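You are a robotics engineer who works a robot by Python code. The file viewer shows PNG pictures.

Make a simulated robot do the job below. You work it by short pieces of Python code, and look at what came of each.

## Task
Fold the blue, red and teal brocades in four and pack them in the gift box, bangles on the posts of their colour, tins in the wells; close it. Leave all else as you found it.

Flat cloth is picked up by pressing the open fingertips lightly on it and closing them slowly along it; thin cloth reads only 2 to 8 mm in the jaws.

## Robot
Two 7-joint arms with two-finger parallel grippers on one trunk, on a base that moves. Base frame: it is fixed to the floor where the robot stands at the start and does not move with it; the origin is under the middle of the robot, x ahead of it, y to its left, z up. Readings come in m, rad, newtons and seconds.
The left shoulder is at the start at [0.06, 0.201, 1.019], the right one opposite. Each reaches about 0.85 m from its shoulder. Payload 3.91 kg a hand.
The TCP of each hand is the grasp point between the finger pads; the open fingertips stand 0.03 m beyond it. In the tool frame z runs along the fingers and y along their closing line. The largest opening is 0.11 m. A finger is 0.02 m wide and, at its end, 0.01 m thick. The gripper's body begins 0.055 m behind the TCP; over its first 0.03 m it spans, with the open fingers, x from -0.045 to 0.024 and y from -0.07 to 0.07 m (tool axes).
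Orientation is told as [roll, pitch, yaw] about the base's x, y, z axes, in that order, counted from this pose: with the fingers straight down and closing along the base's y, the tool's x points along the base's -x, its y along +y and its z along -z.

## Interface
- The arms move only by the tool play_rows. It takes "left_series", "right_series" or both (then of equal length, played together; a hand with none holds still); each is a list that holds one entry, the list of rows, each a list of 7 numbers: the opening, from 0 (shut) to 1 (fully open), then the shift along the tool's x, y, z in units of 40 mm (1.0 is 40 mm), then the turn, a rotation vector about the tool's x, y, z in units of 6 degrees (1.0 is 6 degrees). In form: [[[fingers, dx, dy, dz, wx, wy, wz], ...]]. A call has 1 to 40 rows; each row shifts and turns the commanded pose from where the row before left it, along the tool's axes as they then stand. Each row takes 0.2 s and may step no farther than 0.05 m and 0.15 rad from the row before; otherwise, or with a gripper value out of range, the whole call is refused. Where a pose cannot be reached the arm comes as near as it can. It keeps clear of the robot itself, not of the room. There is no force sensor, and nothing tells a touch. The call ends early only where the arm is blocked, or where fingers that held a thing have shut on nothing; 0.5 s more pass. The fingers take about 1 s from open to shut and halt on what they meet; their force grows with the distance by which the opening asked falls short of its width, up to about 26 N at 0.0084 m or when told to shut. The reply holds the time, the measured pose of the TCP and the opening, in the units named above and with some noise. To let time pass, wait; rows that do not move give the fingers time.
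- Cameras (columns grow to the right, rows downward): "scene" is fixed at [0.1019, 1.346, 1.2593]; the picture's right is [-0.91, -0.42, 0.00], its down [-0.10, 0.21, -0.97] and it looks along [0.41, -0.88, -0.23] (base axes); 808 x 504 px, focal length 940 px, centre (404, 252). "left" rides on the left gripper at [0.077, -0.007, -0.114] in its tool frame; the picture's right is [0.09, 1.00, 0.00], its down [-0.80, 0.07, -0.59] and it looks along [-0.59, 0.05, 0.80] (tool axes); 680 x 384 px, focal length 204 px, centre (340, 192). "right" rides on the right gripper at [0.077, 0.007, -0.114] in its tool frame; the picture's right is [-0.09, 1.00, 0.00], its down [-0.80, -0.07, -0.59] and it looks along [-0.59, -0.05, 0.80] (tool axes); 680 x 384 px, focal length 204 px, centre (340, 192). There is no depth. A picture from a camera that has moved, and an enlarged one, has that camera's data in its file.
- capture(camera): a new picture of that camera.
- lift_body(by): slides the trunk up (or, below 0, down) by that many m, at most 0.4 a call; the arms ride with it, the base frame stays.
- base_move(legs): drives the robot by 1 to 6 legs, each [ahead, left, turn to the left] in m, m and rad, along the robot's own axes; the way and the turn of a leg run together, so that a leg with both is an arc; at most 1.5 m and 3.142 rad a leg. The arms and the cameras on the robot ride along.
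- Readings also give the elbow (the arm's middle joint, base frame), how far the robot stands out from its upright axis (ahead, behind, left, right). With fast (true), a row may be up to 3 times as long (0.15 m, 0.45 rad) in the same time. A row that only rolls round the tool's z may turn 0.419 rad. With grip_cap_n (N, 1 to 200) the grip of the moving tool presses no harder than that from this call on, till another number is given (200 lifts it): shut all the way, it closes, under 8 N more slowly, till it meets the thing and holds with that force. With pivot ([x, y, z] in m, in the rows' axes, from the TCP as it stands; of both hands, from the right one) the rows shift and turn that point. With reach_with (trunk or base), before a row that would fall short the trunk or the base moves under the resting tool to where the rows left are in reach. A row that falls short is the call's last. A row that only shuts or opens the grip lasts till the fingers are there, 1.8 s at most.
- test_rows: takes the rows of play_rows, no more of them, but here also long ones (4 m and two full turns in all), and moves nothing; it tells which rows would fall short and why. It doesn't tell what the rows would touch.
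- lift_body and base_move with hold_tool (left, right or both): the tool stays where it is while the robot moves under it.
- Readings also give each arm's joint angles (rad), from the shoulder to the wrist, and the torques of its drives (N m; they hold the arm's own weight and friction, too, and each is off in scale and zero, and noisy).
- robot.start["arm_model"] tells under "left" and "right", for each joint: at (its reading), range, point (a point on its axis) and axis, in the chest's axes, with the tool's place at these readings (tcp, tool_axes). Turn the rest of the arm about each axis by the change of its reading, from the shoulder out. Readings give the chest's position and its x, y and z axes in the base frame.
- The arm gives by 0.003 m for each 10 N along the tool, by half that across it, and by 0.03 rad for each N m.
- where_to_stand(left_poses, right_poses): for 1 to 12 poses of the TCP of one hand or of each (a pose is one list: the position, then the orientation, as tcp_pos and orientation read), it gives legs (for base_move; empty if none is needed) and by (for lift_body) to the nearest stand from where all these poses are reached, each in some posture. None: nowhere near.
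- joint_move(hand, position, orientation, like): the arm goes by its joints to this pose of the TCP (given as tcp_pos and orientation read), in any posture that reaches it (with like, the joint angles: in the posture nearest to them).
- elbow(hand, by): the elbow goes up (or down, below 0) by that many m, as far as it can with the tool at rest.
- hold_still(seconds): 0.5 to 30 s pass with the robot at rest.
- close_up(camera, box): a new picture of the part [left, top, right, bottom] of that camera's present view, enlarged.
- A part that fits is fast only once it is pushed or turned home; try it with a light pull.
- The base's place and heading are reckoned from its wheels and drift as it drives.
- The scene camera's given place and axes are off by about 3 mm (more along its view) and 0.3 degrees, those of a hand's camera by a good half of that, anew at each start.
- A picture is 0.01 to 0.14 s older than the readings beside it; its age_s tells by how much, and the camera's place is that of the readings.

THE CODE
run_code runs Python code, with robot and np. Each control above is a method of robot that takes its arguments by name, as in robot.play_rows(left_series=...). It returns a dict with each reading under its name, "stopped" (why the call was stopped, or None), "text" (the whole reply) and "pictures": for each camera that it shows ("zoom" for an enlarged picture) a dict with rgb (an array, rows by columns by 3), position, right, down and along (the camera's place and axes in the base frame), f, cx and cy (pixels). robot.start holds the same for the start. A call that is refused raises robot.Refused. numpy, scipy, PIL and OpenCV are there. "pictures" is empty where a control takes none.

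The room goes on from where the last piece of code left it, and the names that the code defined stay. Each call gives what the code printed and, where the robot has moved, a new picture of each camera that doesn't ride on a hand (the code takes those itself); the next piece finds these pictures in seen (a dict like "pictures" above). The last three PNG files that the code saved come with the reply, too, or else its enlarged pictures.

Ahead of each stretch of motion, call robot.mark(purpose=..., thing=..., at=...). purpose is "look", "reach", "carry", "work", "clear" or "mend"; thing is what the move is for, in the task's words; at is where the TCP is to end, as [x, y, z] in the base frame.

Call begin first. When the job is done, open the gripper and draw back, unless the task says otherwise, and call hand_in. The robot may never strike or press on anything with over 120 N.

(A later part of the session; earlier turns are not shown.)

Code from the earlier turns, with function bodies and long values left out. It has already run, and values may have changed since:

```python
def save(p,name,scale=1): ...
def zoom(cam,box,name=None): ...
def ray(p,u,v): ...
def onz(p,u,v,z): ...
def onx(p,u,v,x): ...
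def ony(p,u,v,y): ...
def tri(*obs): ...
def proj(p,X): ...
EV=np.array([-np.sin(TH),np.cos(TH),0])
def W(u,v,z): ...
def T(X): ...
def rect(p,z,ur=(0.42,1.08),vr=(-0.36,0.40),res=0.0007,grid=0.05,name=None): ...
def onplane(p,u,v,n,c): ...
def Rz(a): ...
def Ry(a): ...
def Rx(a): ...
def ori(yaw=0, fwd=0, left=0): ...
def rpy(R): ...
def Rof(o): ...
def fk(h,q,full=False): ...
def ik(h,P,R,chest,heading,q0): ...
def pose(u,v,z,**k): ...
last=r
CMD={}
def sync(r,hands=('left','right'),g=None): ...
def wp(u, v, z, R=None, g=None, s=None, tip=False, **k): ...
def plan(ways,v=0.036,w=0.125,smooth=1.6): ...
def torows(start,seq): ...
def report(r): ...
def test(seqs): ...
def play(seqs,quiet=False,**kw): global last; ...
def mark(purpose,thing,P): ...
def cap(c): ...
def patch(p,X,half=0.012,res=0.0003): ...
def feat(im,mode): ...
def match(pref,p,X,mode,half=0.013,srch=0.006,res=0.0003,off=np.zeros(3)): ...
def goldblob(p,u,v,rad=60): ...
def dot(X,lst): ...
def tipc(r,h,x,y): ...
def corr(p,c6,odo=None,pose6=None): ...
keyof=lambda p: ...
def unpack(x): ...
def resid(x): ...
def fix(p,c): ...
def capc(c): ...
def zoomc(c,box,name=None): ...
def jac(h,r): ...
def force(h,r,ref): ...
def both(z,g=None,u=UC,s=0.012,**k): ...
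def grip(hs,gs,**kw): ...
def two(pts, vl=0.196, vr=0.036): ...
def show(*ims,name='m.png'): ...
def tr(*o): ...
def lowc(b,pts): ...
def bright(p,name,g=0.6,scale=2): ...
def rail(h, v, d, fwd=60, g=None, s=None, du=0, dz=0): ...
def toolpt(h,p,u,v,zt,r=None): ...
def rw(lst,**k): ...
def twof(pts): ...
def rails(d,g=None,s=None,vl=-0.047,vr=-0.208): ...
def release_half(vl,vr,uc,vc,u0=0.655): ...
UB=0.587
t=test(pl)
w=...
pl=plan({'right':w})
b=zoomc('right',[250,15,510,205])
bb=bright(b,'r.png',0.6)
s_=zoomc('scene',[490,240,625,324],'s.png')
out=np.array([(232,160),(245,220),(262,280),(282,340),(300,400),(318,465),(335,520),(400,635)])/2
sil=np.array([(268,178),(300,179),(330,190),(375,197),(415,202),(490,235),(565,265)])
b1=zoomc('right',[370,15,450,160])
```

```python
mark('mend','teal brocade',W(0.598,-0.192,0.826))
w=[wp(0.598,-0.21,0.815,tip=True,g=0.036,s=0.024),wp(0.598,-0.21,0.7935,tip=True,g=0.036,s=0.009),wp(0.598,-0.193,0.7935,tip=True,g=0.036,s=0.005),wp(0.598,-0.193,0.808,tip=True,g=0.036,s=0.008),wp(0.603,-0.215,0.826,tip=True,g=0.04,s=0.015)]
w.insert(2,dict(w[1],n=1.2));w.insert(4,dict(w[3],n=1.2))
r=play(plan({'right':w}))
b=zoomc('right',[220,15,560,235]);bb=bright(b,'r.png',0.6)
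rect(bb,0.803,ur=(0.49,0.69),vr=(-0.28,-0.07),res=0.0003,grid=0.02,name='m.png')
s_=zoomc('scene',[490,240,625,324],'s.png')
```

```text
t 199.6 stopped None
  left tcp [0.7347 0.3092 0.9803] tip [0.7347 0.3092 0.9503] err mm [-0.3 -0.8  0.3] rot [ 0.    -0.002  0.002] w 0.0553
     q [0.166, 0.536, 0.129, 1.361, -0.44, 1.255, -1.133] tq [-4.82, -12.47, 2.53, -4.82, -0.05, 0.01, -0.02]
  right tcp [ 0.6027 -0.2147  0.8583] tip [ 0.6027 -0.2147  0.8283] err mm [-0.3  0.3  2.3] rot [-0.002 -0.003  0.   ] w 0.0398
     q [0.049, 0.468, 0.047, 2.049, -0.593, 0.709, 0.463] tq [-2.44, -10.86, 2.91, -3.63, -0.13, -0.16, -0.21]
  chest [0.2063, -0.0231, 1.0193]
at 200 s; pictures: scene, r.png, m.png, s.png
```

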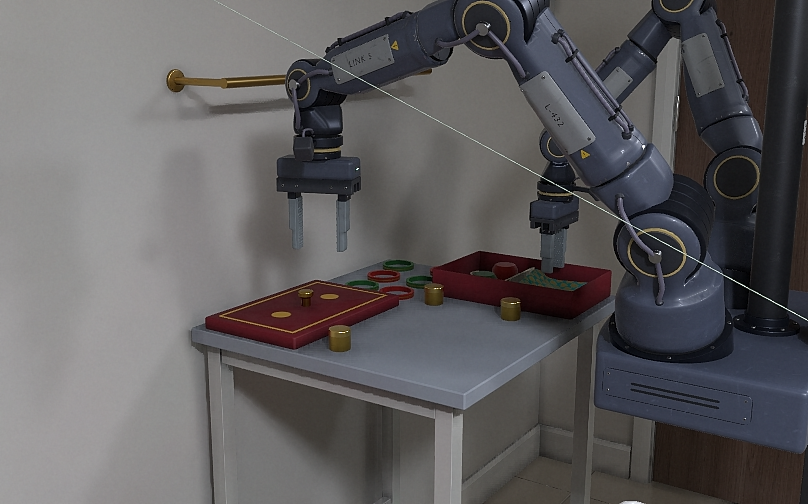

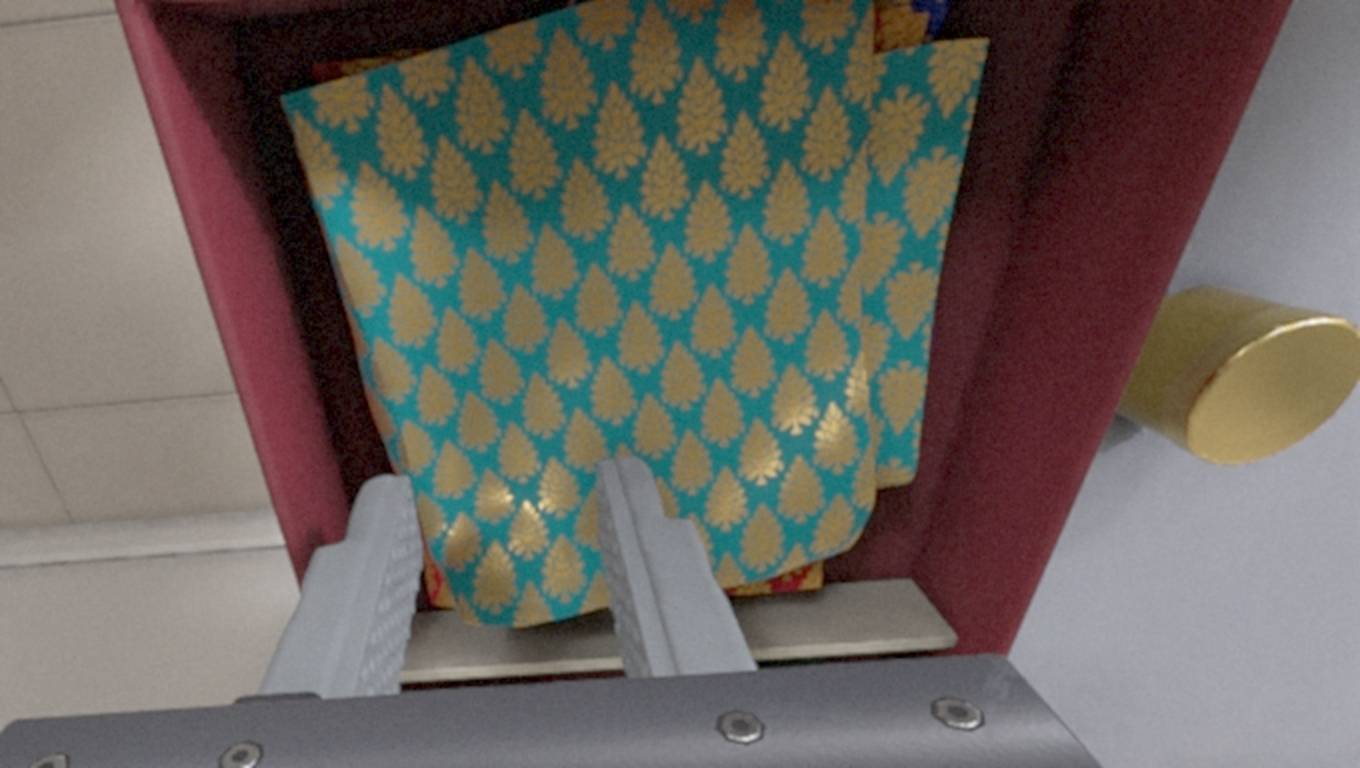

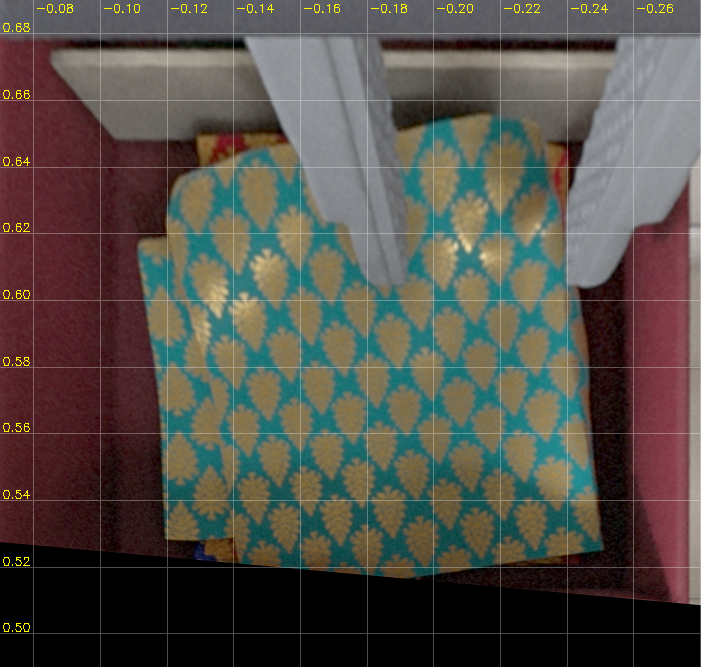

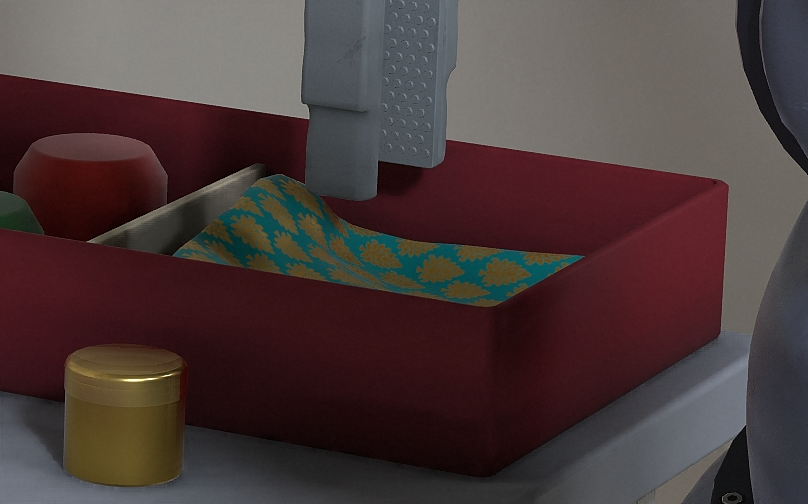

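```python
mark('mend','teal brocade',W(0.61,-0.2275,0.826))
r=play(plan({'right':[wp(0.61,-0.2278,0.817,tip=True,g=0.035,s=0.012),wp(0.61,-0.2278,0.7945,tip=True,g=0.035,s=0.008)]}),quiet=True)
b0=zoomc('right',[260,90,420,220]);bright(b0,'r0.png',0.55)
r=grip(['right'],[0.029,0.023,0.017,0.0])
b=zoomc('right',[220,15,560,235]);bb=bright(b,'r.png',0.6)
s_=zoomc('scene',[490,240,625,324],'s.png')
```

```text
t 203.1 stopped None
  left tcp [0.7347 0.3091 0.9803] tip [0.7347 0.3091 0.9503] err mm [-0.3 -0.9  0.3] rot [ 0.    -0.002  0.002] w 0.0553
     q [0.164, 0.536, 0.129, 1.363, -0.44, 1.253, -1.133] tq [-4.94, -12.55, 2.72, -4.74, -0.05, -0.04, -0.05]
  right tcp [ 0.6093 -0.228   0.8274] tip [ 0.6092 -0.2281  0.7974] err mm [-0.7 -0.2  2.9] rot [-0.002  0.003  0.   ] w 0.0074
     q [0.084, 0.552, 0.01, 2.026, -0.628, 0.635, 0.447] tq [-3.35, -11.47, 2.82, -3.59, -0.09, -0.01, -0.21]
  chest [0.2063, -0.0231, 1.0193]
at 203 s; pictures: scene, r0.png, r.png, s.png
```

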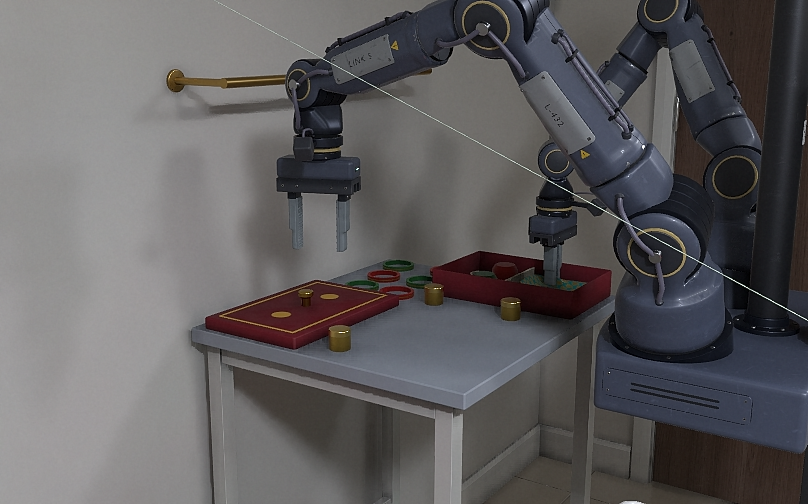

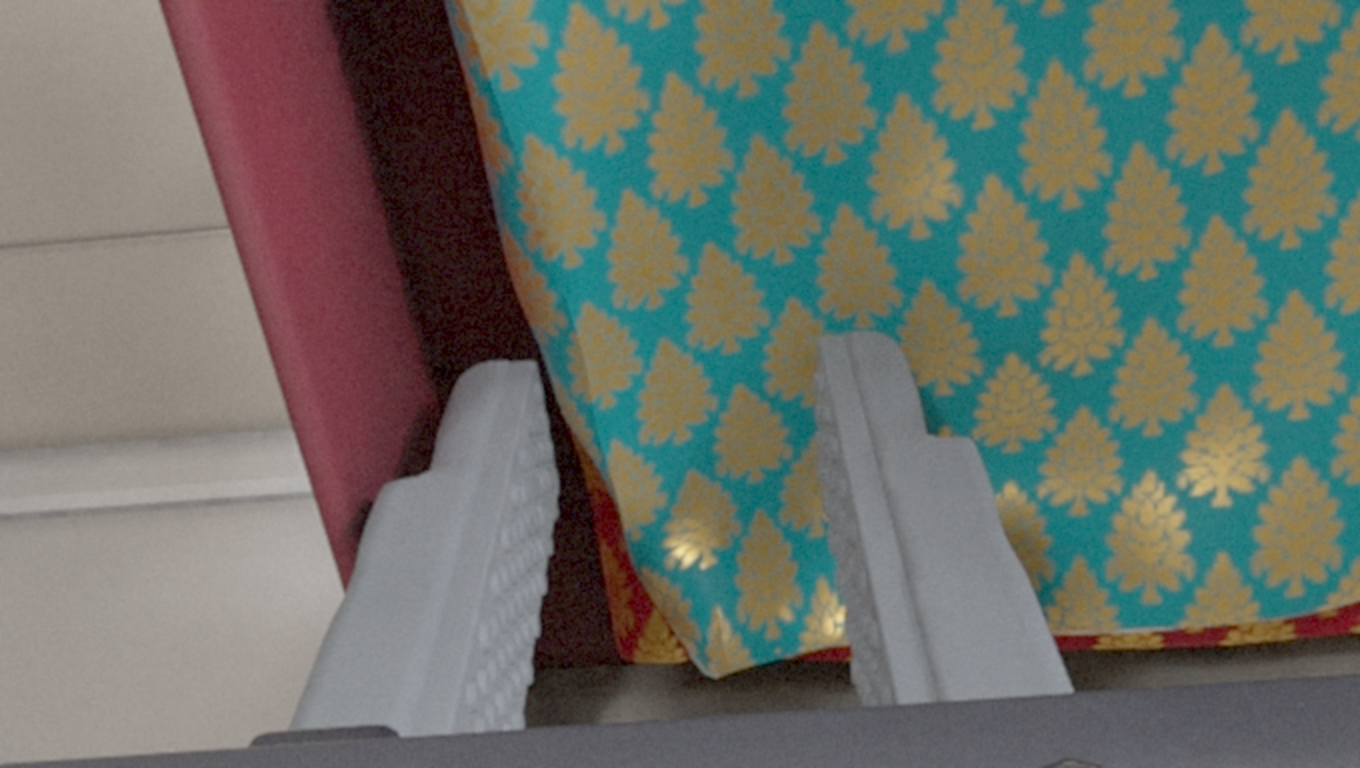

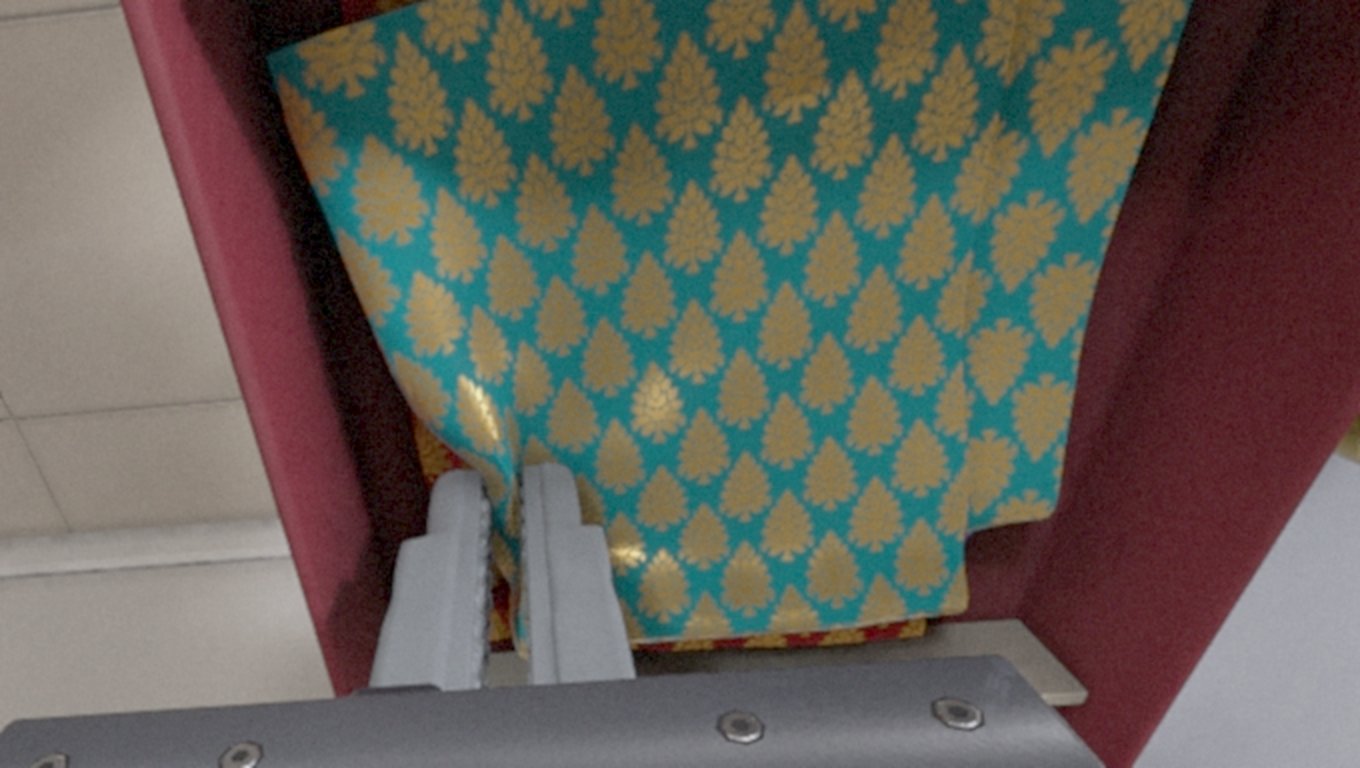

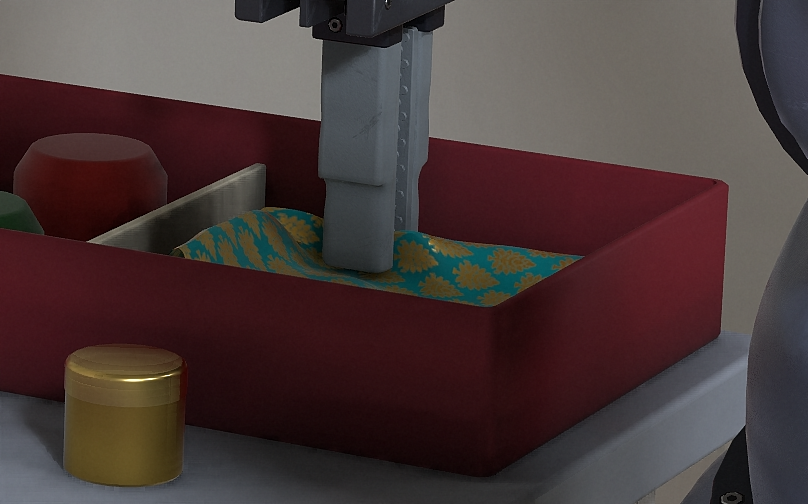

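```python
mark('mend','teal brocade',W(0.607,-0.215,0.875))
r=play(plan({'right':[wp(0.607,-0.215,0.848,tip=True,s=0.011)]}))
b=zoomc('right',[220,15,560,235]);bb=bright(b,'r.png',0.6)
s_=zoomc('scene',[490,225,625,315],'s.png')
```

```text
t 204.9 stopped None
  left tcp [0.7348 0.3091 0.9803] tip [0.7348 0.3091 0.9503] err mm [-0.2 -0.9  0.3] rot [ 0.    -0.002  0.002] w 0.0553
     q [0.164, 0.536, 0.129, 1.361, -0.44, 1.255, -1.133] tq [-4.99, -12.66, 2.87, -4.74, -0.08, 0.01, -0.04]
  right tcp [ 0.6063 -0.2148  0.8801] tip [ 0.6062 -0.2149  0.8501] err mm [-0.7  0.2  2.1] rot [-0.002  0.003  0.   ] w 0.0073
     q [0.04, 0.424, 0.063, 2.018, -0.548, 0.785, 0.426] tq [-3.61, -10.74, 3.43, -3.95, 0.03, 0.05, -0.12]
  chest [0.2063, -0.0231, 1.0193]
at 205 s; pictures: scene, r.png, s.png
```

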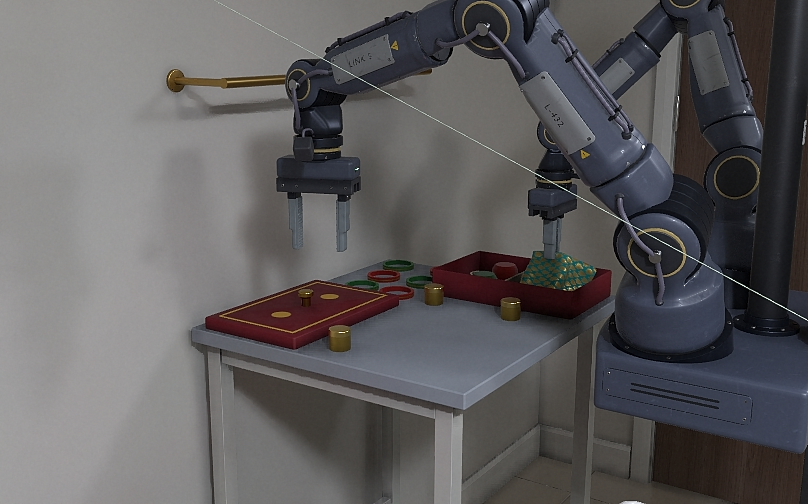

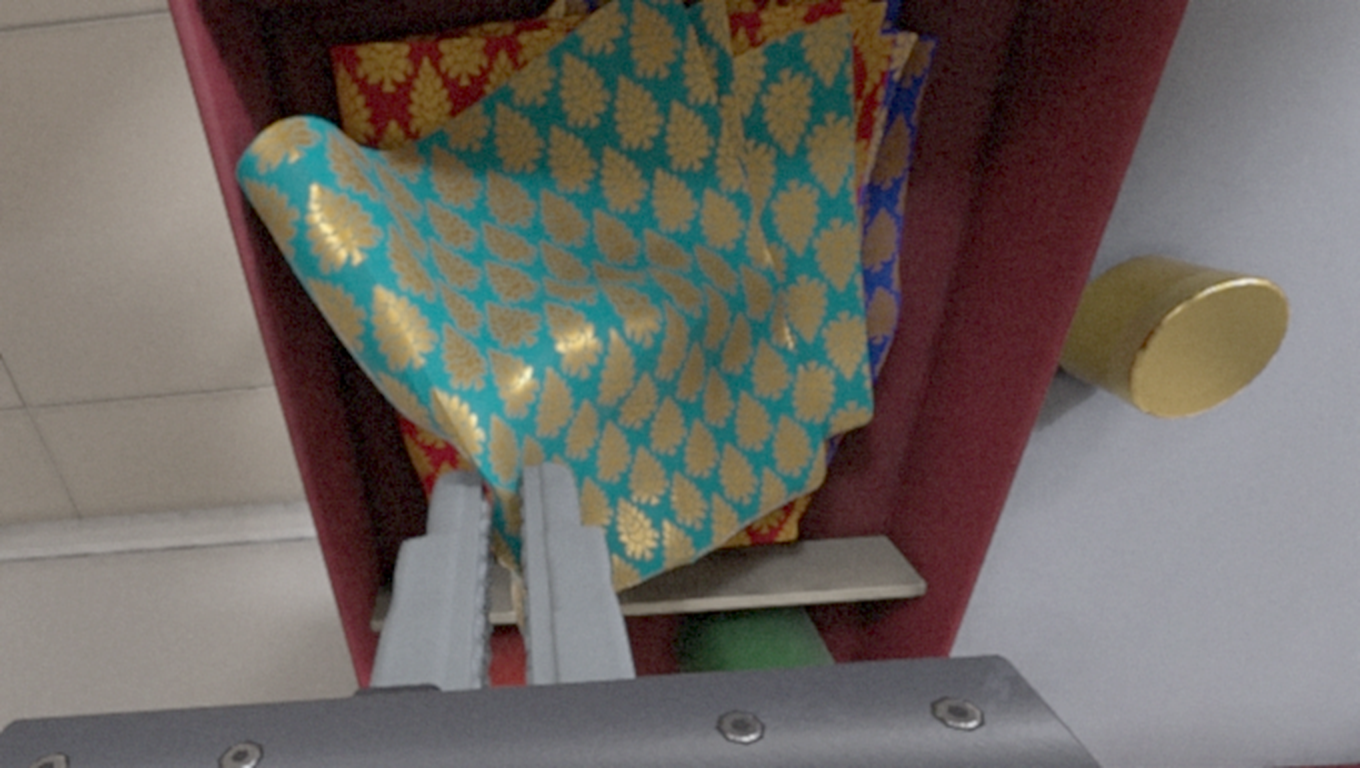

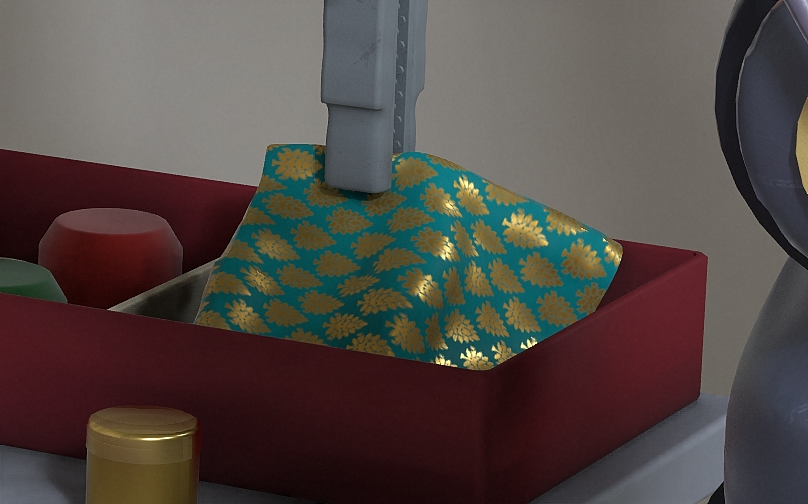

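```python
mark('mend','teal brocade',W(0.607,0.06,1.01))
r=play(plan({'right':[wp(0.607,-0.19,0.92,tip=True,s=0.014),wp(0.607,-0.17,0.985,tip=True,s=0.016),wp(0.607,0.06,0.985,tip=True,s=0.024)]}))
b=zoomc('right',[120,15,460,235]);bb=bright(b,'r.png',0.6)
s_=zoomc('scene',[410,170,570,320]);bright(s_,'s.png',0.8,1.6);None
```

```text
t 209.7 stopped None
  left tcp [0.7347 0.3098 0.9802] tip [0.7347 0.3098 0.9502] err mm [-0.3 -0.2  0.2] rot [ 0.    -0.002  0.002] w 0.0553
     q [0.164, 0.534, 0.131, 1.361, -0.44, 1.257, -1.133] tq [-4.48, -12.45, 2.84, -4.91, -0.03, 0.05, -0.03]
  right tcp [0.6062 0.0613 1.0169] tip [0.6063 0.0612 0.9869] err mm [-0.8  1.3  1.9] rot [-0.003 -0.004  0.   ] w 0.0073
     q [-0.538, 0.641, 0.304, 1.527, -0.442, 1.29, 0.991] tq [-3.13, -13.19, 3.79, -5.81, 0.0, -0.13, -0.22]
  chest [0.2064, -0.0225, 1.0185]
at 210 s; pictures: scene, r.png, s.png
```

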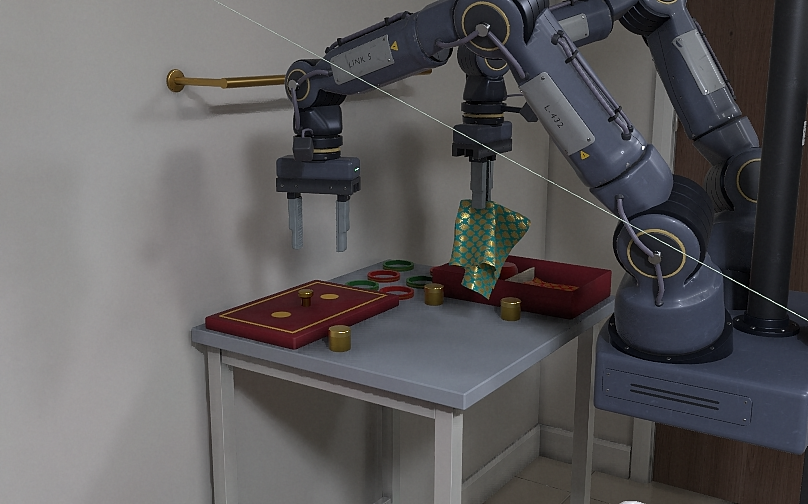

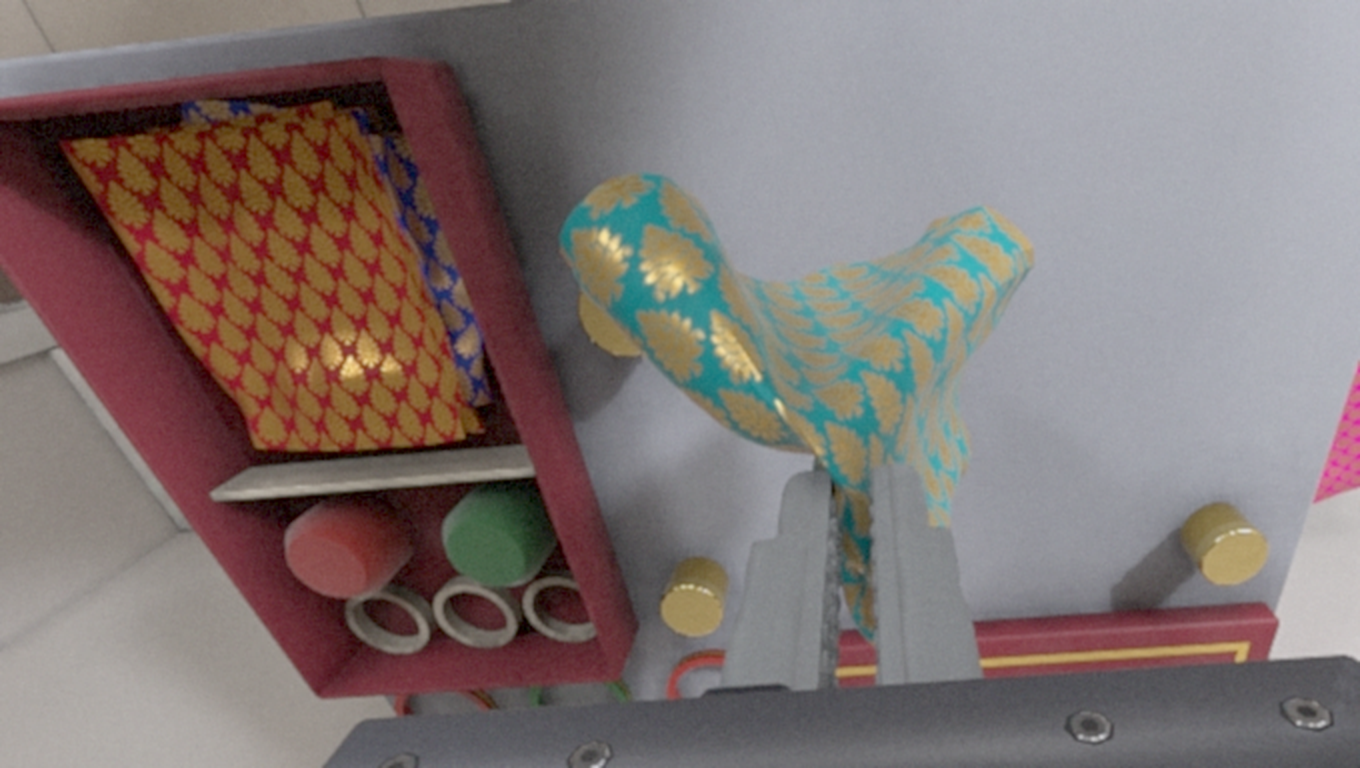

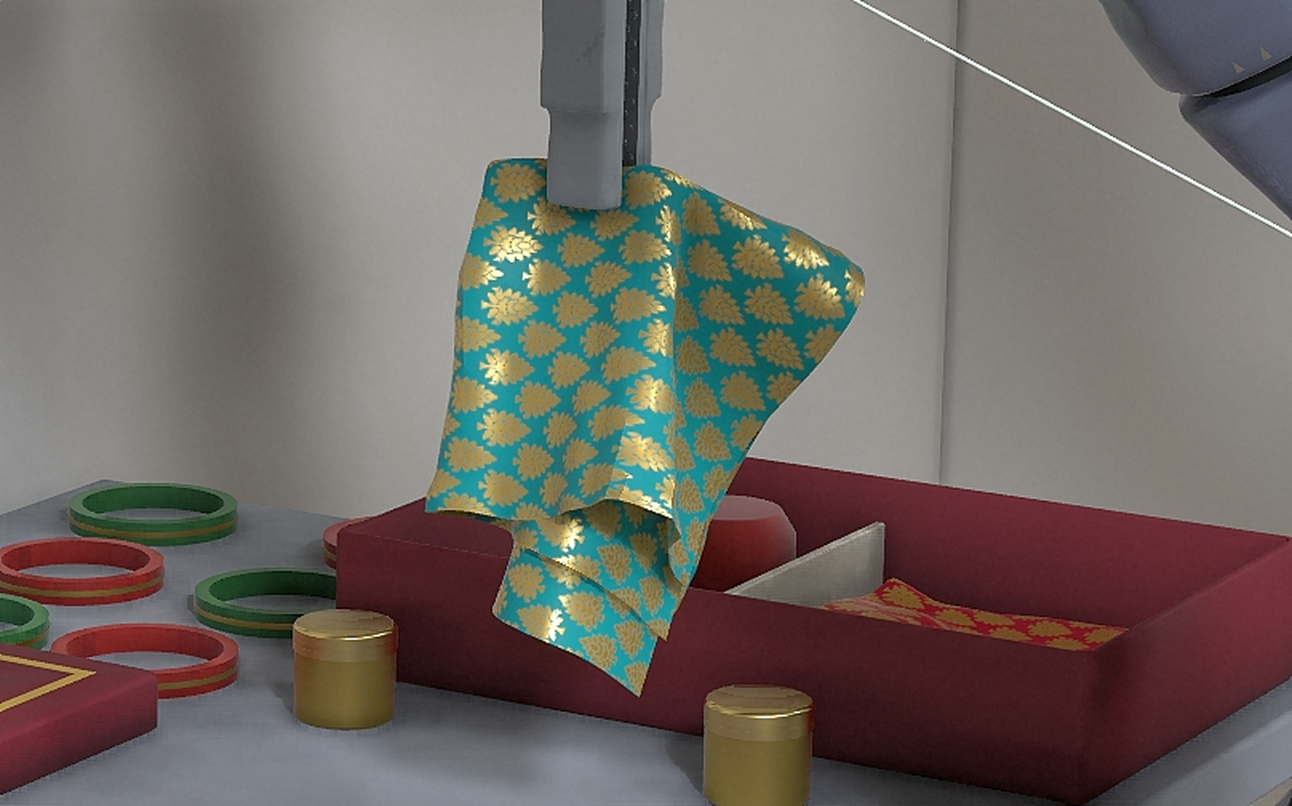

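```python
for v in (0.05,0.07,0.09): print(v,T(onplane(s_,640/1.6,696/1.6,EV,v)),T(onplane(s_,668/1.6,640/1.6,EV,v)))
pl=plan({'right':[wp(0.62,0.07,1.05,tip=True,yaw=-45,s=0.025),wp(0.63,0.075,1.09,tip=True,yaw=-90,s=0.025)],
         'left':[wp(0.69,0.27,0.95,tip=True,yaw=-80,left=-42,g=0.05),wp(0.635,0.19,0.93,tip=True,yaw=-90,left=-85,g=0.045)]},w=0.13)
t=test(pl)
for h in ('left','right'):
    k=pl[h][-1];q,e,pts=ik(h,k['P'],k['R'],np.array(last['chest position']),-0.149,np.array(last[h+'_joint angles']));print(h,round(e,4),q.round(2),T(pts[3]).round(2))
```

```text
0.05 [0.5955 0.05   0.8341] [0.5865 0.05   0.853 ]
0.07 [0.5848 0.07   0.8407] [0.576  0.07   0.8593]
0.09 [0.5742 0.09   0.8473] [0.5654 0.09   0.8656]
test: 14 rows; every row is in reach
left 0.0 [ 1.1   0.93  0.82  1.69  0.41  1.25 -2.17] [0.39 0.51 1.12]
right 0.0 [-0.77  0.66  0.01  1.15 -0.25  1.59  2.38] [ 0.41 -0.15  1.32]
at 210 s; pictures: scene
```

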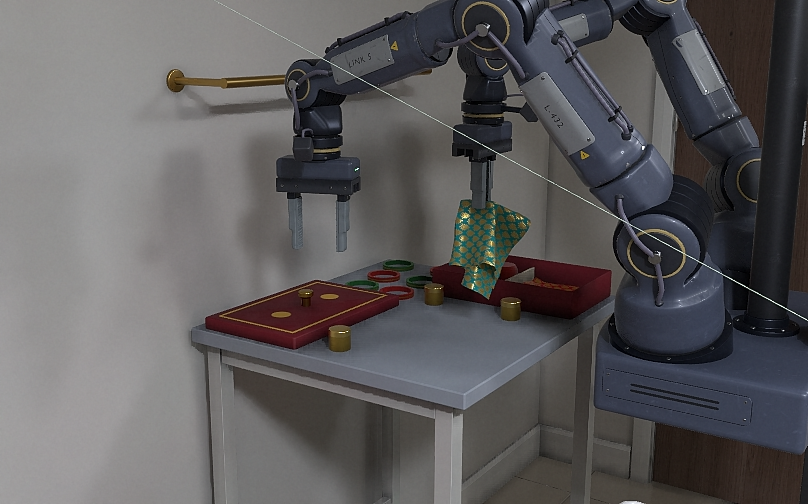

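```python
print(CMD)
s=capc('scene'); save(s,'s_now.png',1.5)
```

```text
{'left': {'P': array([0.7727, 0.198 , 0.98  ]), 'R': array([[-0.1994,  0.9799,  0.    ],
       [ 0.9799,  0.1994,  0.    ],
       [ 0.    ,  0.    , -1.    ]]), 'g': 0.055}, 'right': {'P': array([ 0.6092, -0.0304,  1.015 ]), 'R': array([[-0.989 ,  0.1478,  0.    ],
       [ 0.1478,  0.989 ,  0.    ],
       [ 0.    ,  0.    , -1.    ]]), 'g': 0.0}}
at 210 s; pictures: s_now.png
```

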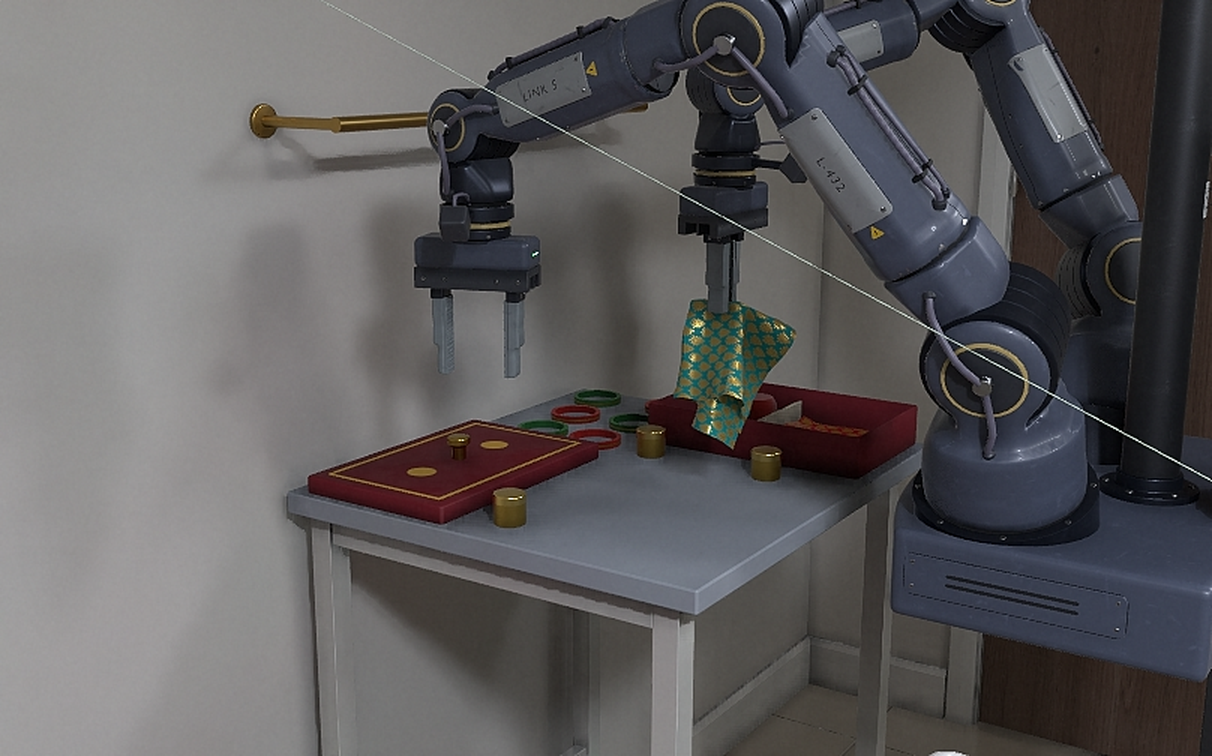

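```python
for h in pl:
    print(h,len(pl[h]))
    for k in pl[h][::2]+[pl[h][-1]]:
        print('  ',T(k['P']+k['R'][:,2]*0.03).round(3),T(k['R'][:,2]).round(2),T(k['R'][:,0]).round(2),round(k['g'],3))
r=test(pl)
```

```text
right 14
   [0.608 0.061 0.988] [ 0.  0. -1.] [-1.    0.04  0.  ] 0.0
   [0.612 0.064 1.008] [ 0.  0. -1.] [-0.96  0.28  0.  ] 0.0
   [0.616 0.067 1.029] [ 0.  0. -1.] [-0.86  0.51  0.  ] 0.0
   [0.62  0.07  1.049] [ 0.  0. -1.] [-0.71  0.71  0.  ] 0.0
   [0.623 0.072 1.063] [ 0.  0. -1.] [-0.51  0.86  0.  ] 0.0
   [0.626 0.073 1.076] [ 0.  0. -1.] [-0.28  0.96  0.  ] 0.0
   [0.629 0.075 1.088] [ 0.  0. -1.] [-0.04  1.    0.  ] 0.0
   [0.63  0.075 1.09 ] [ 0.  0. -1.] [-0.  1.  0.] 0.0
left 14
   [0.733 0.308 0.95 ] [ 0.   -0.04 -1.  ] [-0.33  0.94 -0.04] 0.055
   [0.719 0.295 0.948] [ 0.01 -0.26 -0.97] [-0.28  0.93 -0.25] 0.05
   [0.705 0.282 0.948] [ 0.01 -0.48 -0.88] [-0.23  0.85 -0.47] 0.05
   [0.69  0.268 0.949] [ 0.   -0.67 -0.74] [-0.17  0.73 -0.66] 0.05
   [0.673 0.243 0.943] [ 0.01 -0.83 -0.56] [-0.12  0.56 -0.82] 0.045
   [0.655 0.217 0.936] [ 0.02 -0.94 -0.35] [-0.06  0.34 -0.94] 0.045
   [0.638 0.194 0.931] [ 0.   -0.99 -0.13] [-0.01  0.13 -0.99] 0.045
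   [0.635 0.19  0.93 ] [ 0.   -1.   -0.09] [-0.    0.09 -1.  ] 0.045
test: 14 rows; every row is in reach
at 210 s; pictures: scene
```

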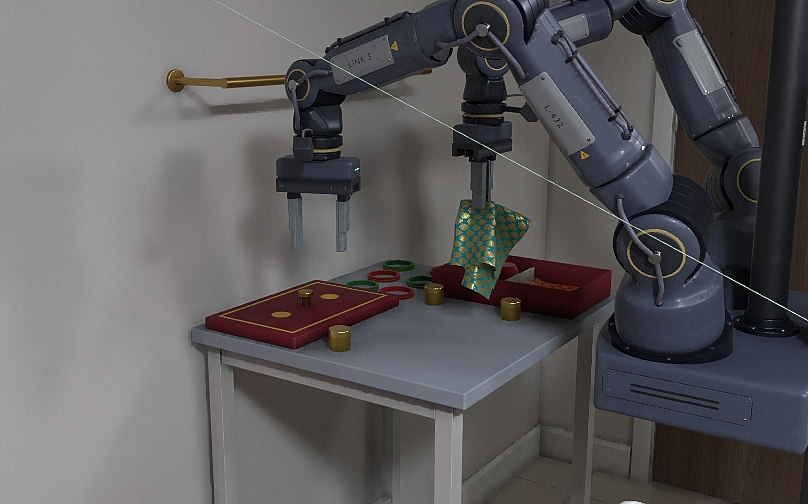

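```python
mark('mend','teal brocade: offer its lowest corner to the left hand',pl['left'][-1]['P'])
r=play(pl)
robot.hold_still(seconds=0.5) if False else None
S=capc('scene');L=capc('left');Rr=capc('right')
Z=zoomc('scene',[400,100,600,300],'z.png')
bright(L,'l.png',0.7,2)
```

```text
t 214.1 stopped None
  left tcp [0.6351 0.2199 0.9333] tip [0.6351 0.19   0.9307] err mm [ 0.1 -0.   0.7] rot [-0.001  0.001  0.001] w 0.0454
     q [0.958, 0.829, 0.586, 1.696, 0.588, 1.332, -2.314] tq [-3.89, -13.69, 4.67, -1.17, 0.89, 0.78, -0.03]
  right tcp [0.6293 0.075  1.1219] tip [0.6293 0.0749 1.0919] err mm [-0.7  0.   1.9] rot [-0.004  0.001  0.   ] w 0.0082
     q [-0.799, 0.653, -0.033, 1.145, -0.23, 1.592, 2.361] tq [-2.92, -13.12, 2.36, -6.29, -0.05, -0.17, -0.22]
  chest [0.2062, -0.0219, 1.0185]
at 215 s; pictures: scene, z.png, l.png
```

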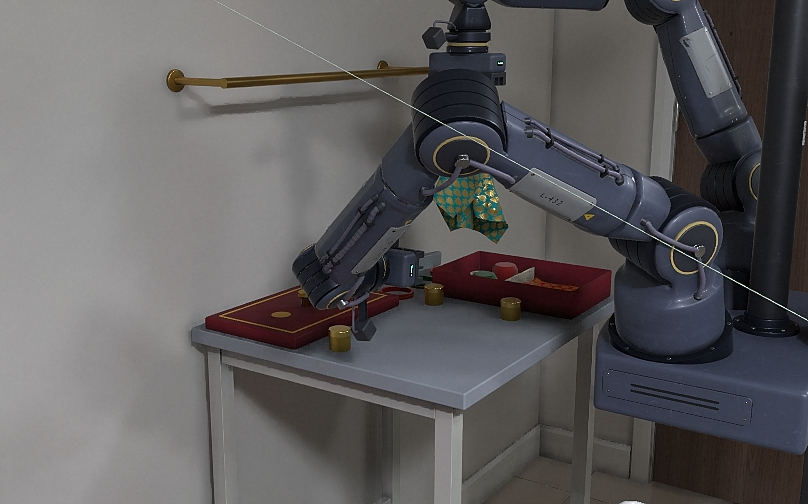

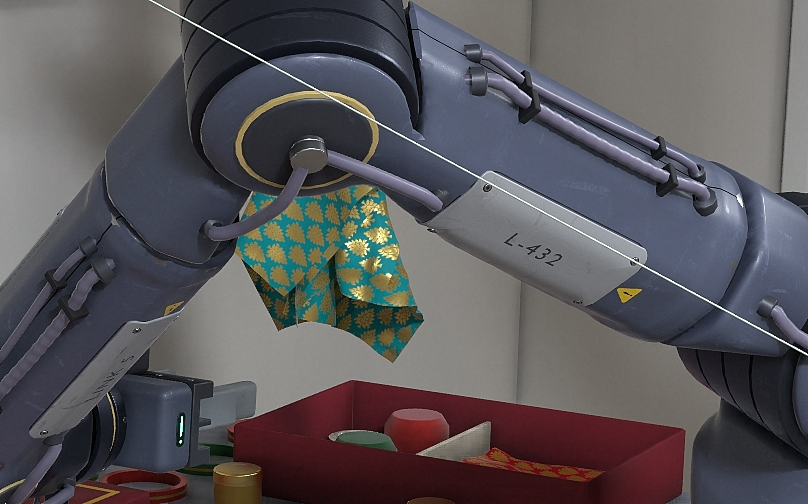

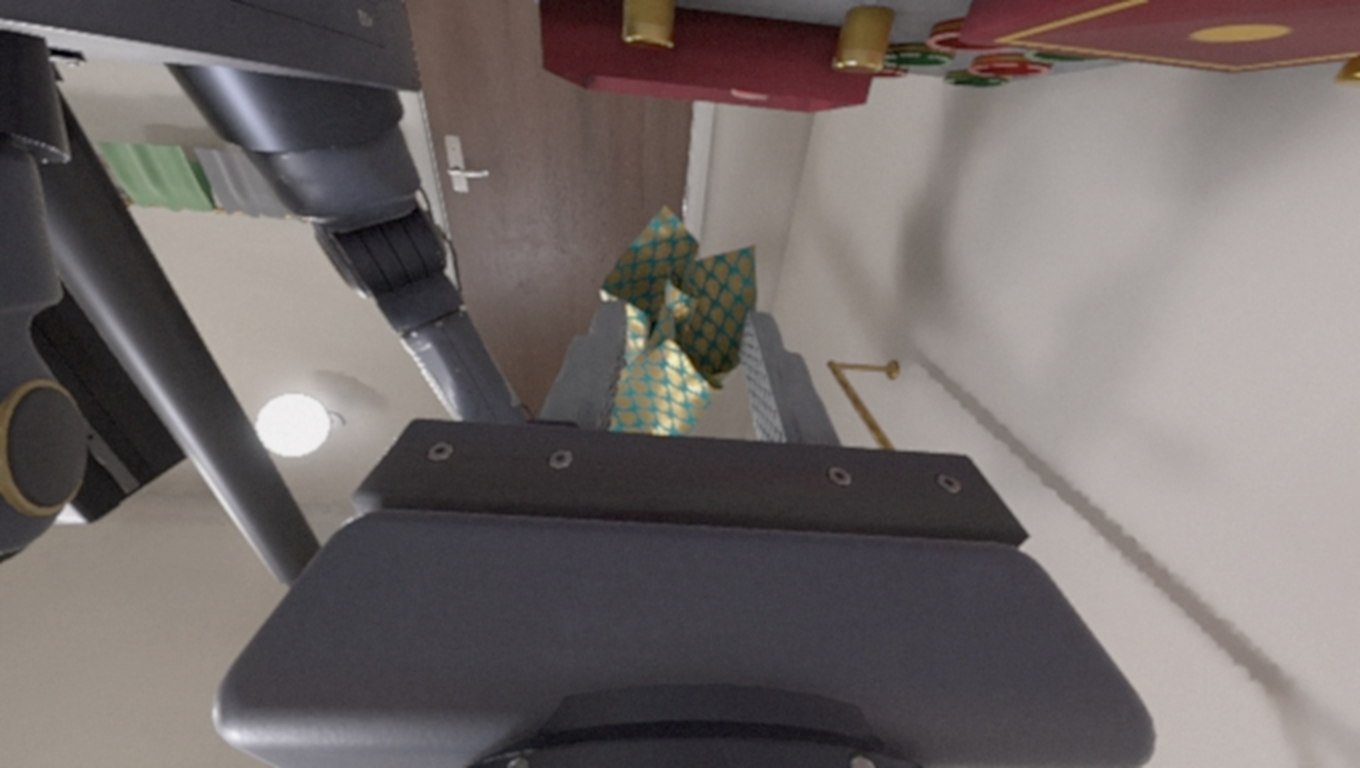

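```python
Z=zoomc('scene',[440,160,530,260],None); bright(Z,'z.png',0.8,1.3)
ZL=zoomc('left',[280,90,400,225],None); bright(ZL,'zl.png',0.65,1.6)
print(Z['rgb'].shape,ZL['rgb'].shape)
Rr=capc('right'); bright(Rr,'r.png',0.7,2)
```

```text
(504, 808, 3) (384, 680, 3)
at 215 s; pictures: z.png, zl.png, r.png
```

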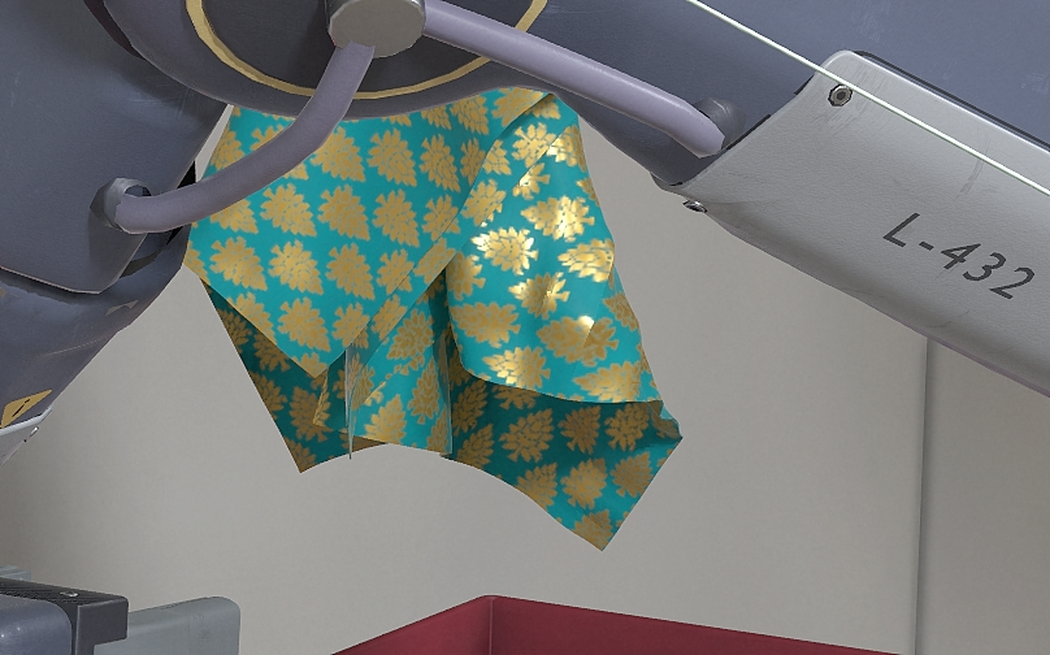

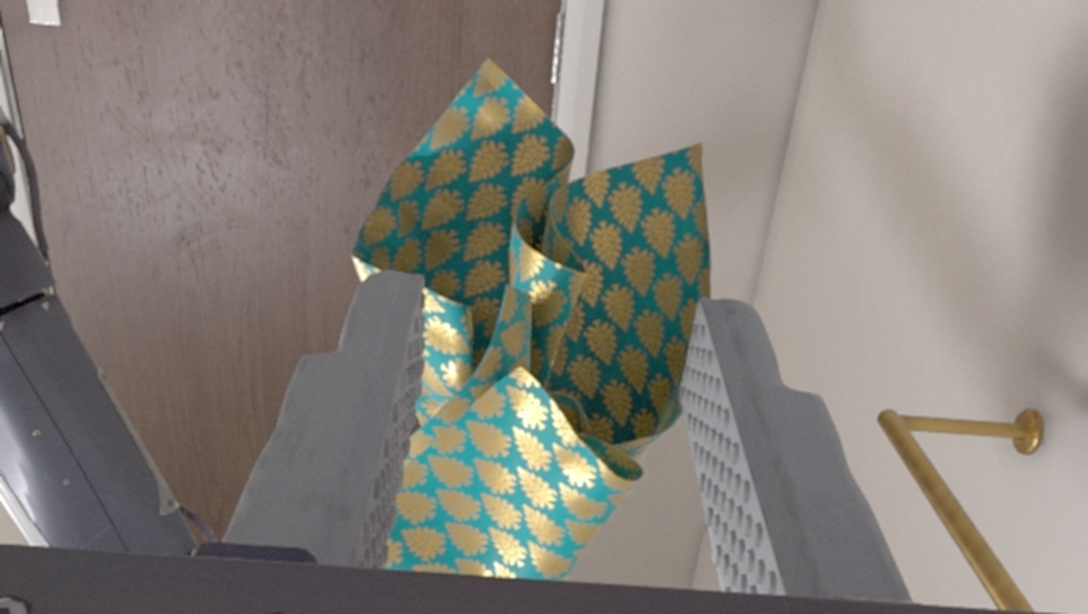

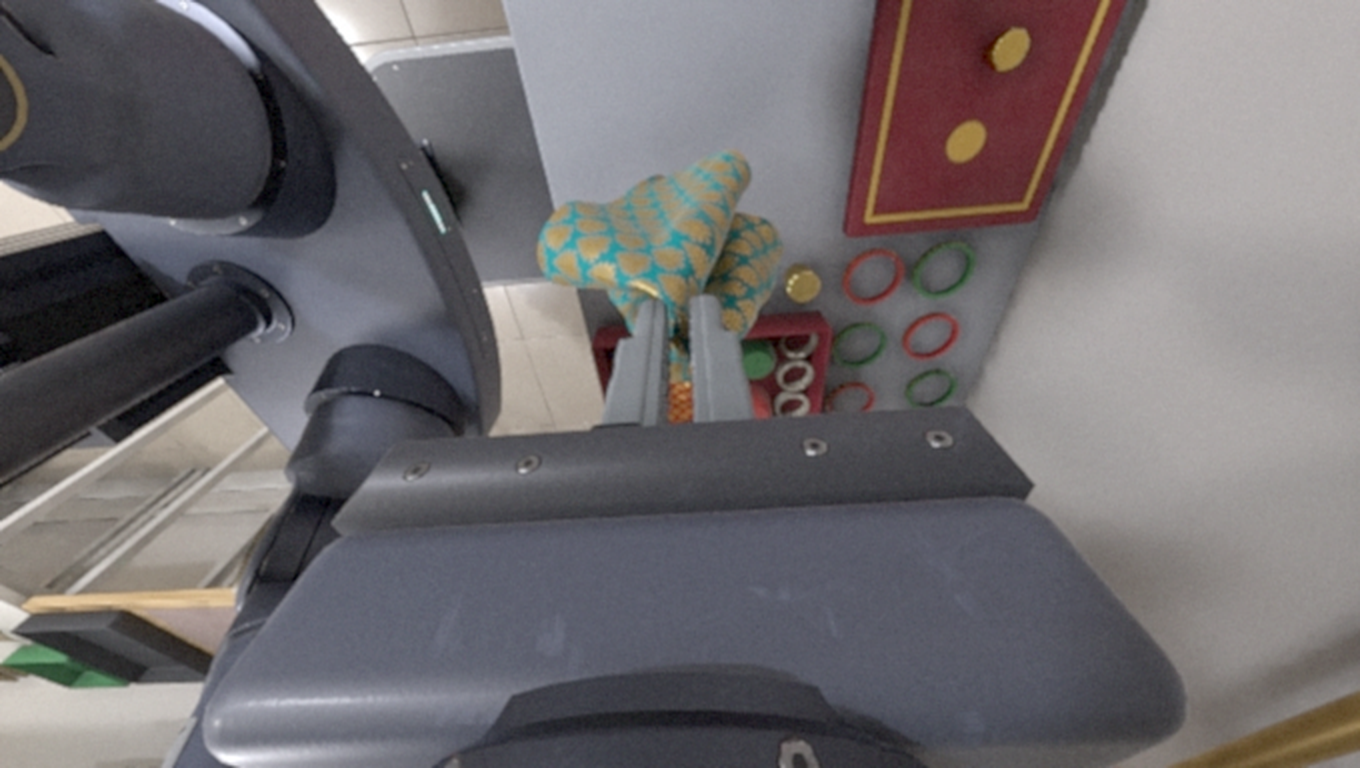

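```python
for n,(a,b) in dict(A=((604,550),(489,59)),B=((301,472),(701,143)),C=((317,376),(521,366)),D=((314,424),(585,273)),D2=((351,458),(513,235)),E=((682,438),(352,258)),F=((442,456),(573,150))).items():
    print(n,*[np.round(x,4) for x in tr((Z,a[0]/1.3,a[1]/1.3),(ZL,b[0]/1.6,b[1]/1.6))])
print(T(Z['position']),T(ZL['position']))
```

```text
A [ 0.6141 -0.0077  0.9142] [0.0013 0.0013]
B [0.687  0.0203 0.9302] [0.001 0.001]
C [0.6315 0.1075 0.9756] [0.0009 0.0009]
D [0.6485 0.0798 0.9573] [0.001 0.001]
D2 [0.6299 0.087  0.949 ] [0.0036 0.0036]
E [0.5704 0.0478 0.9638] [0.0088 0.0088]
F [0.6459 0.0181 0.9378] [0.0005 0.0005]
[-0.0958  1.3476  1.26  ] [0.6271 0.3406 0.865 ]
at 215 s; pictures: none, as the robot has not moved
```

```python
def edge3(p1,a1,b1,p2,a2,b2):
    n1=np.cross(ray(p1,*a1)[1],ray(p1,*b1)[1]);n2=np.cross(ray(p2,*a2)[1],ray(p2,*b2)[1])
    d=np.cross(n1,n2);c=np.linalg.norm(d)/np.linalg.norm(n1)/np.linalg.norm(n2);d/=np.linalg.norm(d)
    if d@(ray(p1,*b1)[1]-ray(p1,*a1)[1])<0:d=-d
    return T(d),c
f1=lambda x,y:(x/1.3,y/1.3);f2=lambda x,y:(x/1.6,y/1.6)
e1=edge3(Z,f1(301,472),f1(205,283),ZL,f2(701,143),f2(710,280))
e2=edge3(Z,f1(301,472),f1(385,444),ZL,f2(701,143),f2(600,170))
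print(e1,e2,e1[0]@e2[0],np.cross(e1[0],e2[0]))
e1=edge3(Z,f1(604,550),f1(682,438),ZL,f2(489,59),f2(400,168))
e2=edge3(Z,f1(604,550),f1(500,477),ZL,f2(489,59),f2(560,135))
print(e1,e2,e1[0]@e2[0],np.cross(e1[0],e2[0]))
e1=edge3(Z,f1(317,376),f1(185,262),ZL,f2(521,366),f2(600,450))
e2=edge3(Z,f1(317,376),f1(430,250),ZL,f2(521,366),f2(410,437))
print(e1,e2,e1[0]@e2[0],np.cross(e1[0],e2[0]))
```

```text
(array([0.1338, 0.5324, 0.8359]), np.float64(0.5001075810177255)) (array([-0.9086, -0.1807,  0.3766]), np.float64(0.25793583024856914)) 0.09694141190565146 [ 0.3515 -0.8099  0.4595]
(array([-0.5991,  0.2511,  0.7603]), np.float64(0.22972144976504968)) (array([0.7349, 0.3758, 0.5646]), np.float64(0.575562096845697)) 0.08337252102002254 [-0.1439  0.8969 -0.4097]
(array([0.7395, 0.2504, 0.6249]), np.float64(0.7244366127616719)) (array([-0.2201, -0.7883,  0.5746]), np.float64(0.16026449703426954)) -0.00110051329510916 [ 0.6365 -0.5625 -0.5277]
at 215 s; pictures: none, as the robot has not moved
```

```python
pl=plan({'right':[wp(0.57,0.085,1.09,tip=True,yaw=-23)]},w=0.11)
r=test(pl)
if 'every row' in r['text']:
    mark('mend','teal brocade: turn its free corner toward the left fingers',pl['right'][-1]['P'])
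    r=play(pl)
    Z=zoomc('scene',[440,160,560,270],None); bright(Z,'z.png',0.8,1.3)
    ZL=zoomc('left',[280,90,400,225],None); bright(ZL,'zl.png',0.65,1.6)
```

```text
test: 13 rows; every row is in reach
t 217.7 stopped None
  left tcp [0.6351 0.2199 0.9333] tip [0.6351 0.19   0.9307] err mm [ 0.1 -0.   0.7] rot [-0.     0.     0.001] w 0.0454
     q [0.958, 0.831, 0.585, 1.695, 0.588, 1.332, -2.314] tq [-3.86, -13.15, 4.57, -0.91, 0.89, 0.76, -0.02]
  right tcp [0.5689 0.0848 1.1224] tip [0.5689 0.0847 1.0924] err mm [-1.1 -0.2  2.4] rot [-0.003 -0.001 -0.003] w 0.0077
     q [-0.728, 0.562, 0.248, 1.321, -0.332, 1.569, 1.41] tq [-2.42, -11.69, 3.14, -6.69, -0.06, 0.04, -0.19]
  chest [0.2061, -0.022, 1.019]
at 218 s; pictures: scene, z.png, zl.png
```

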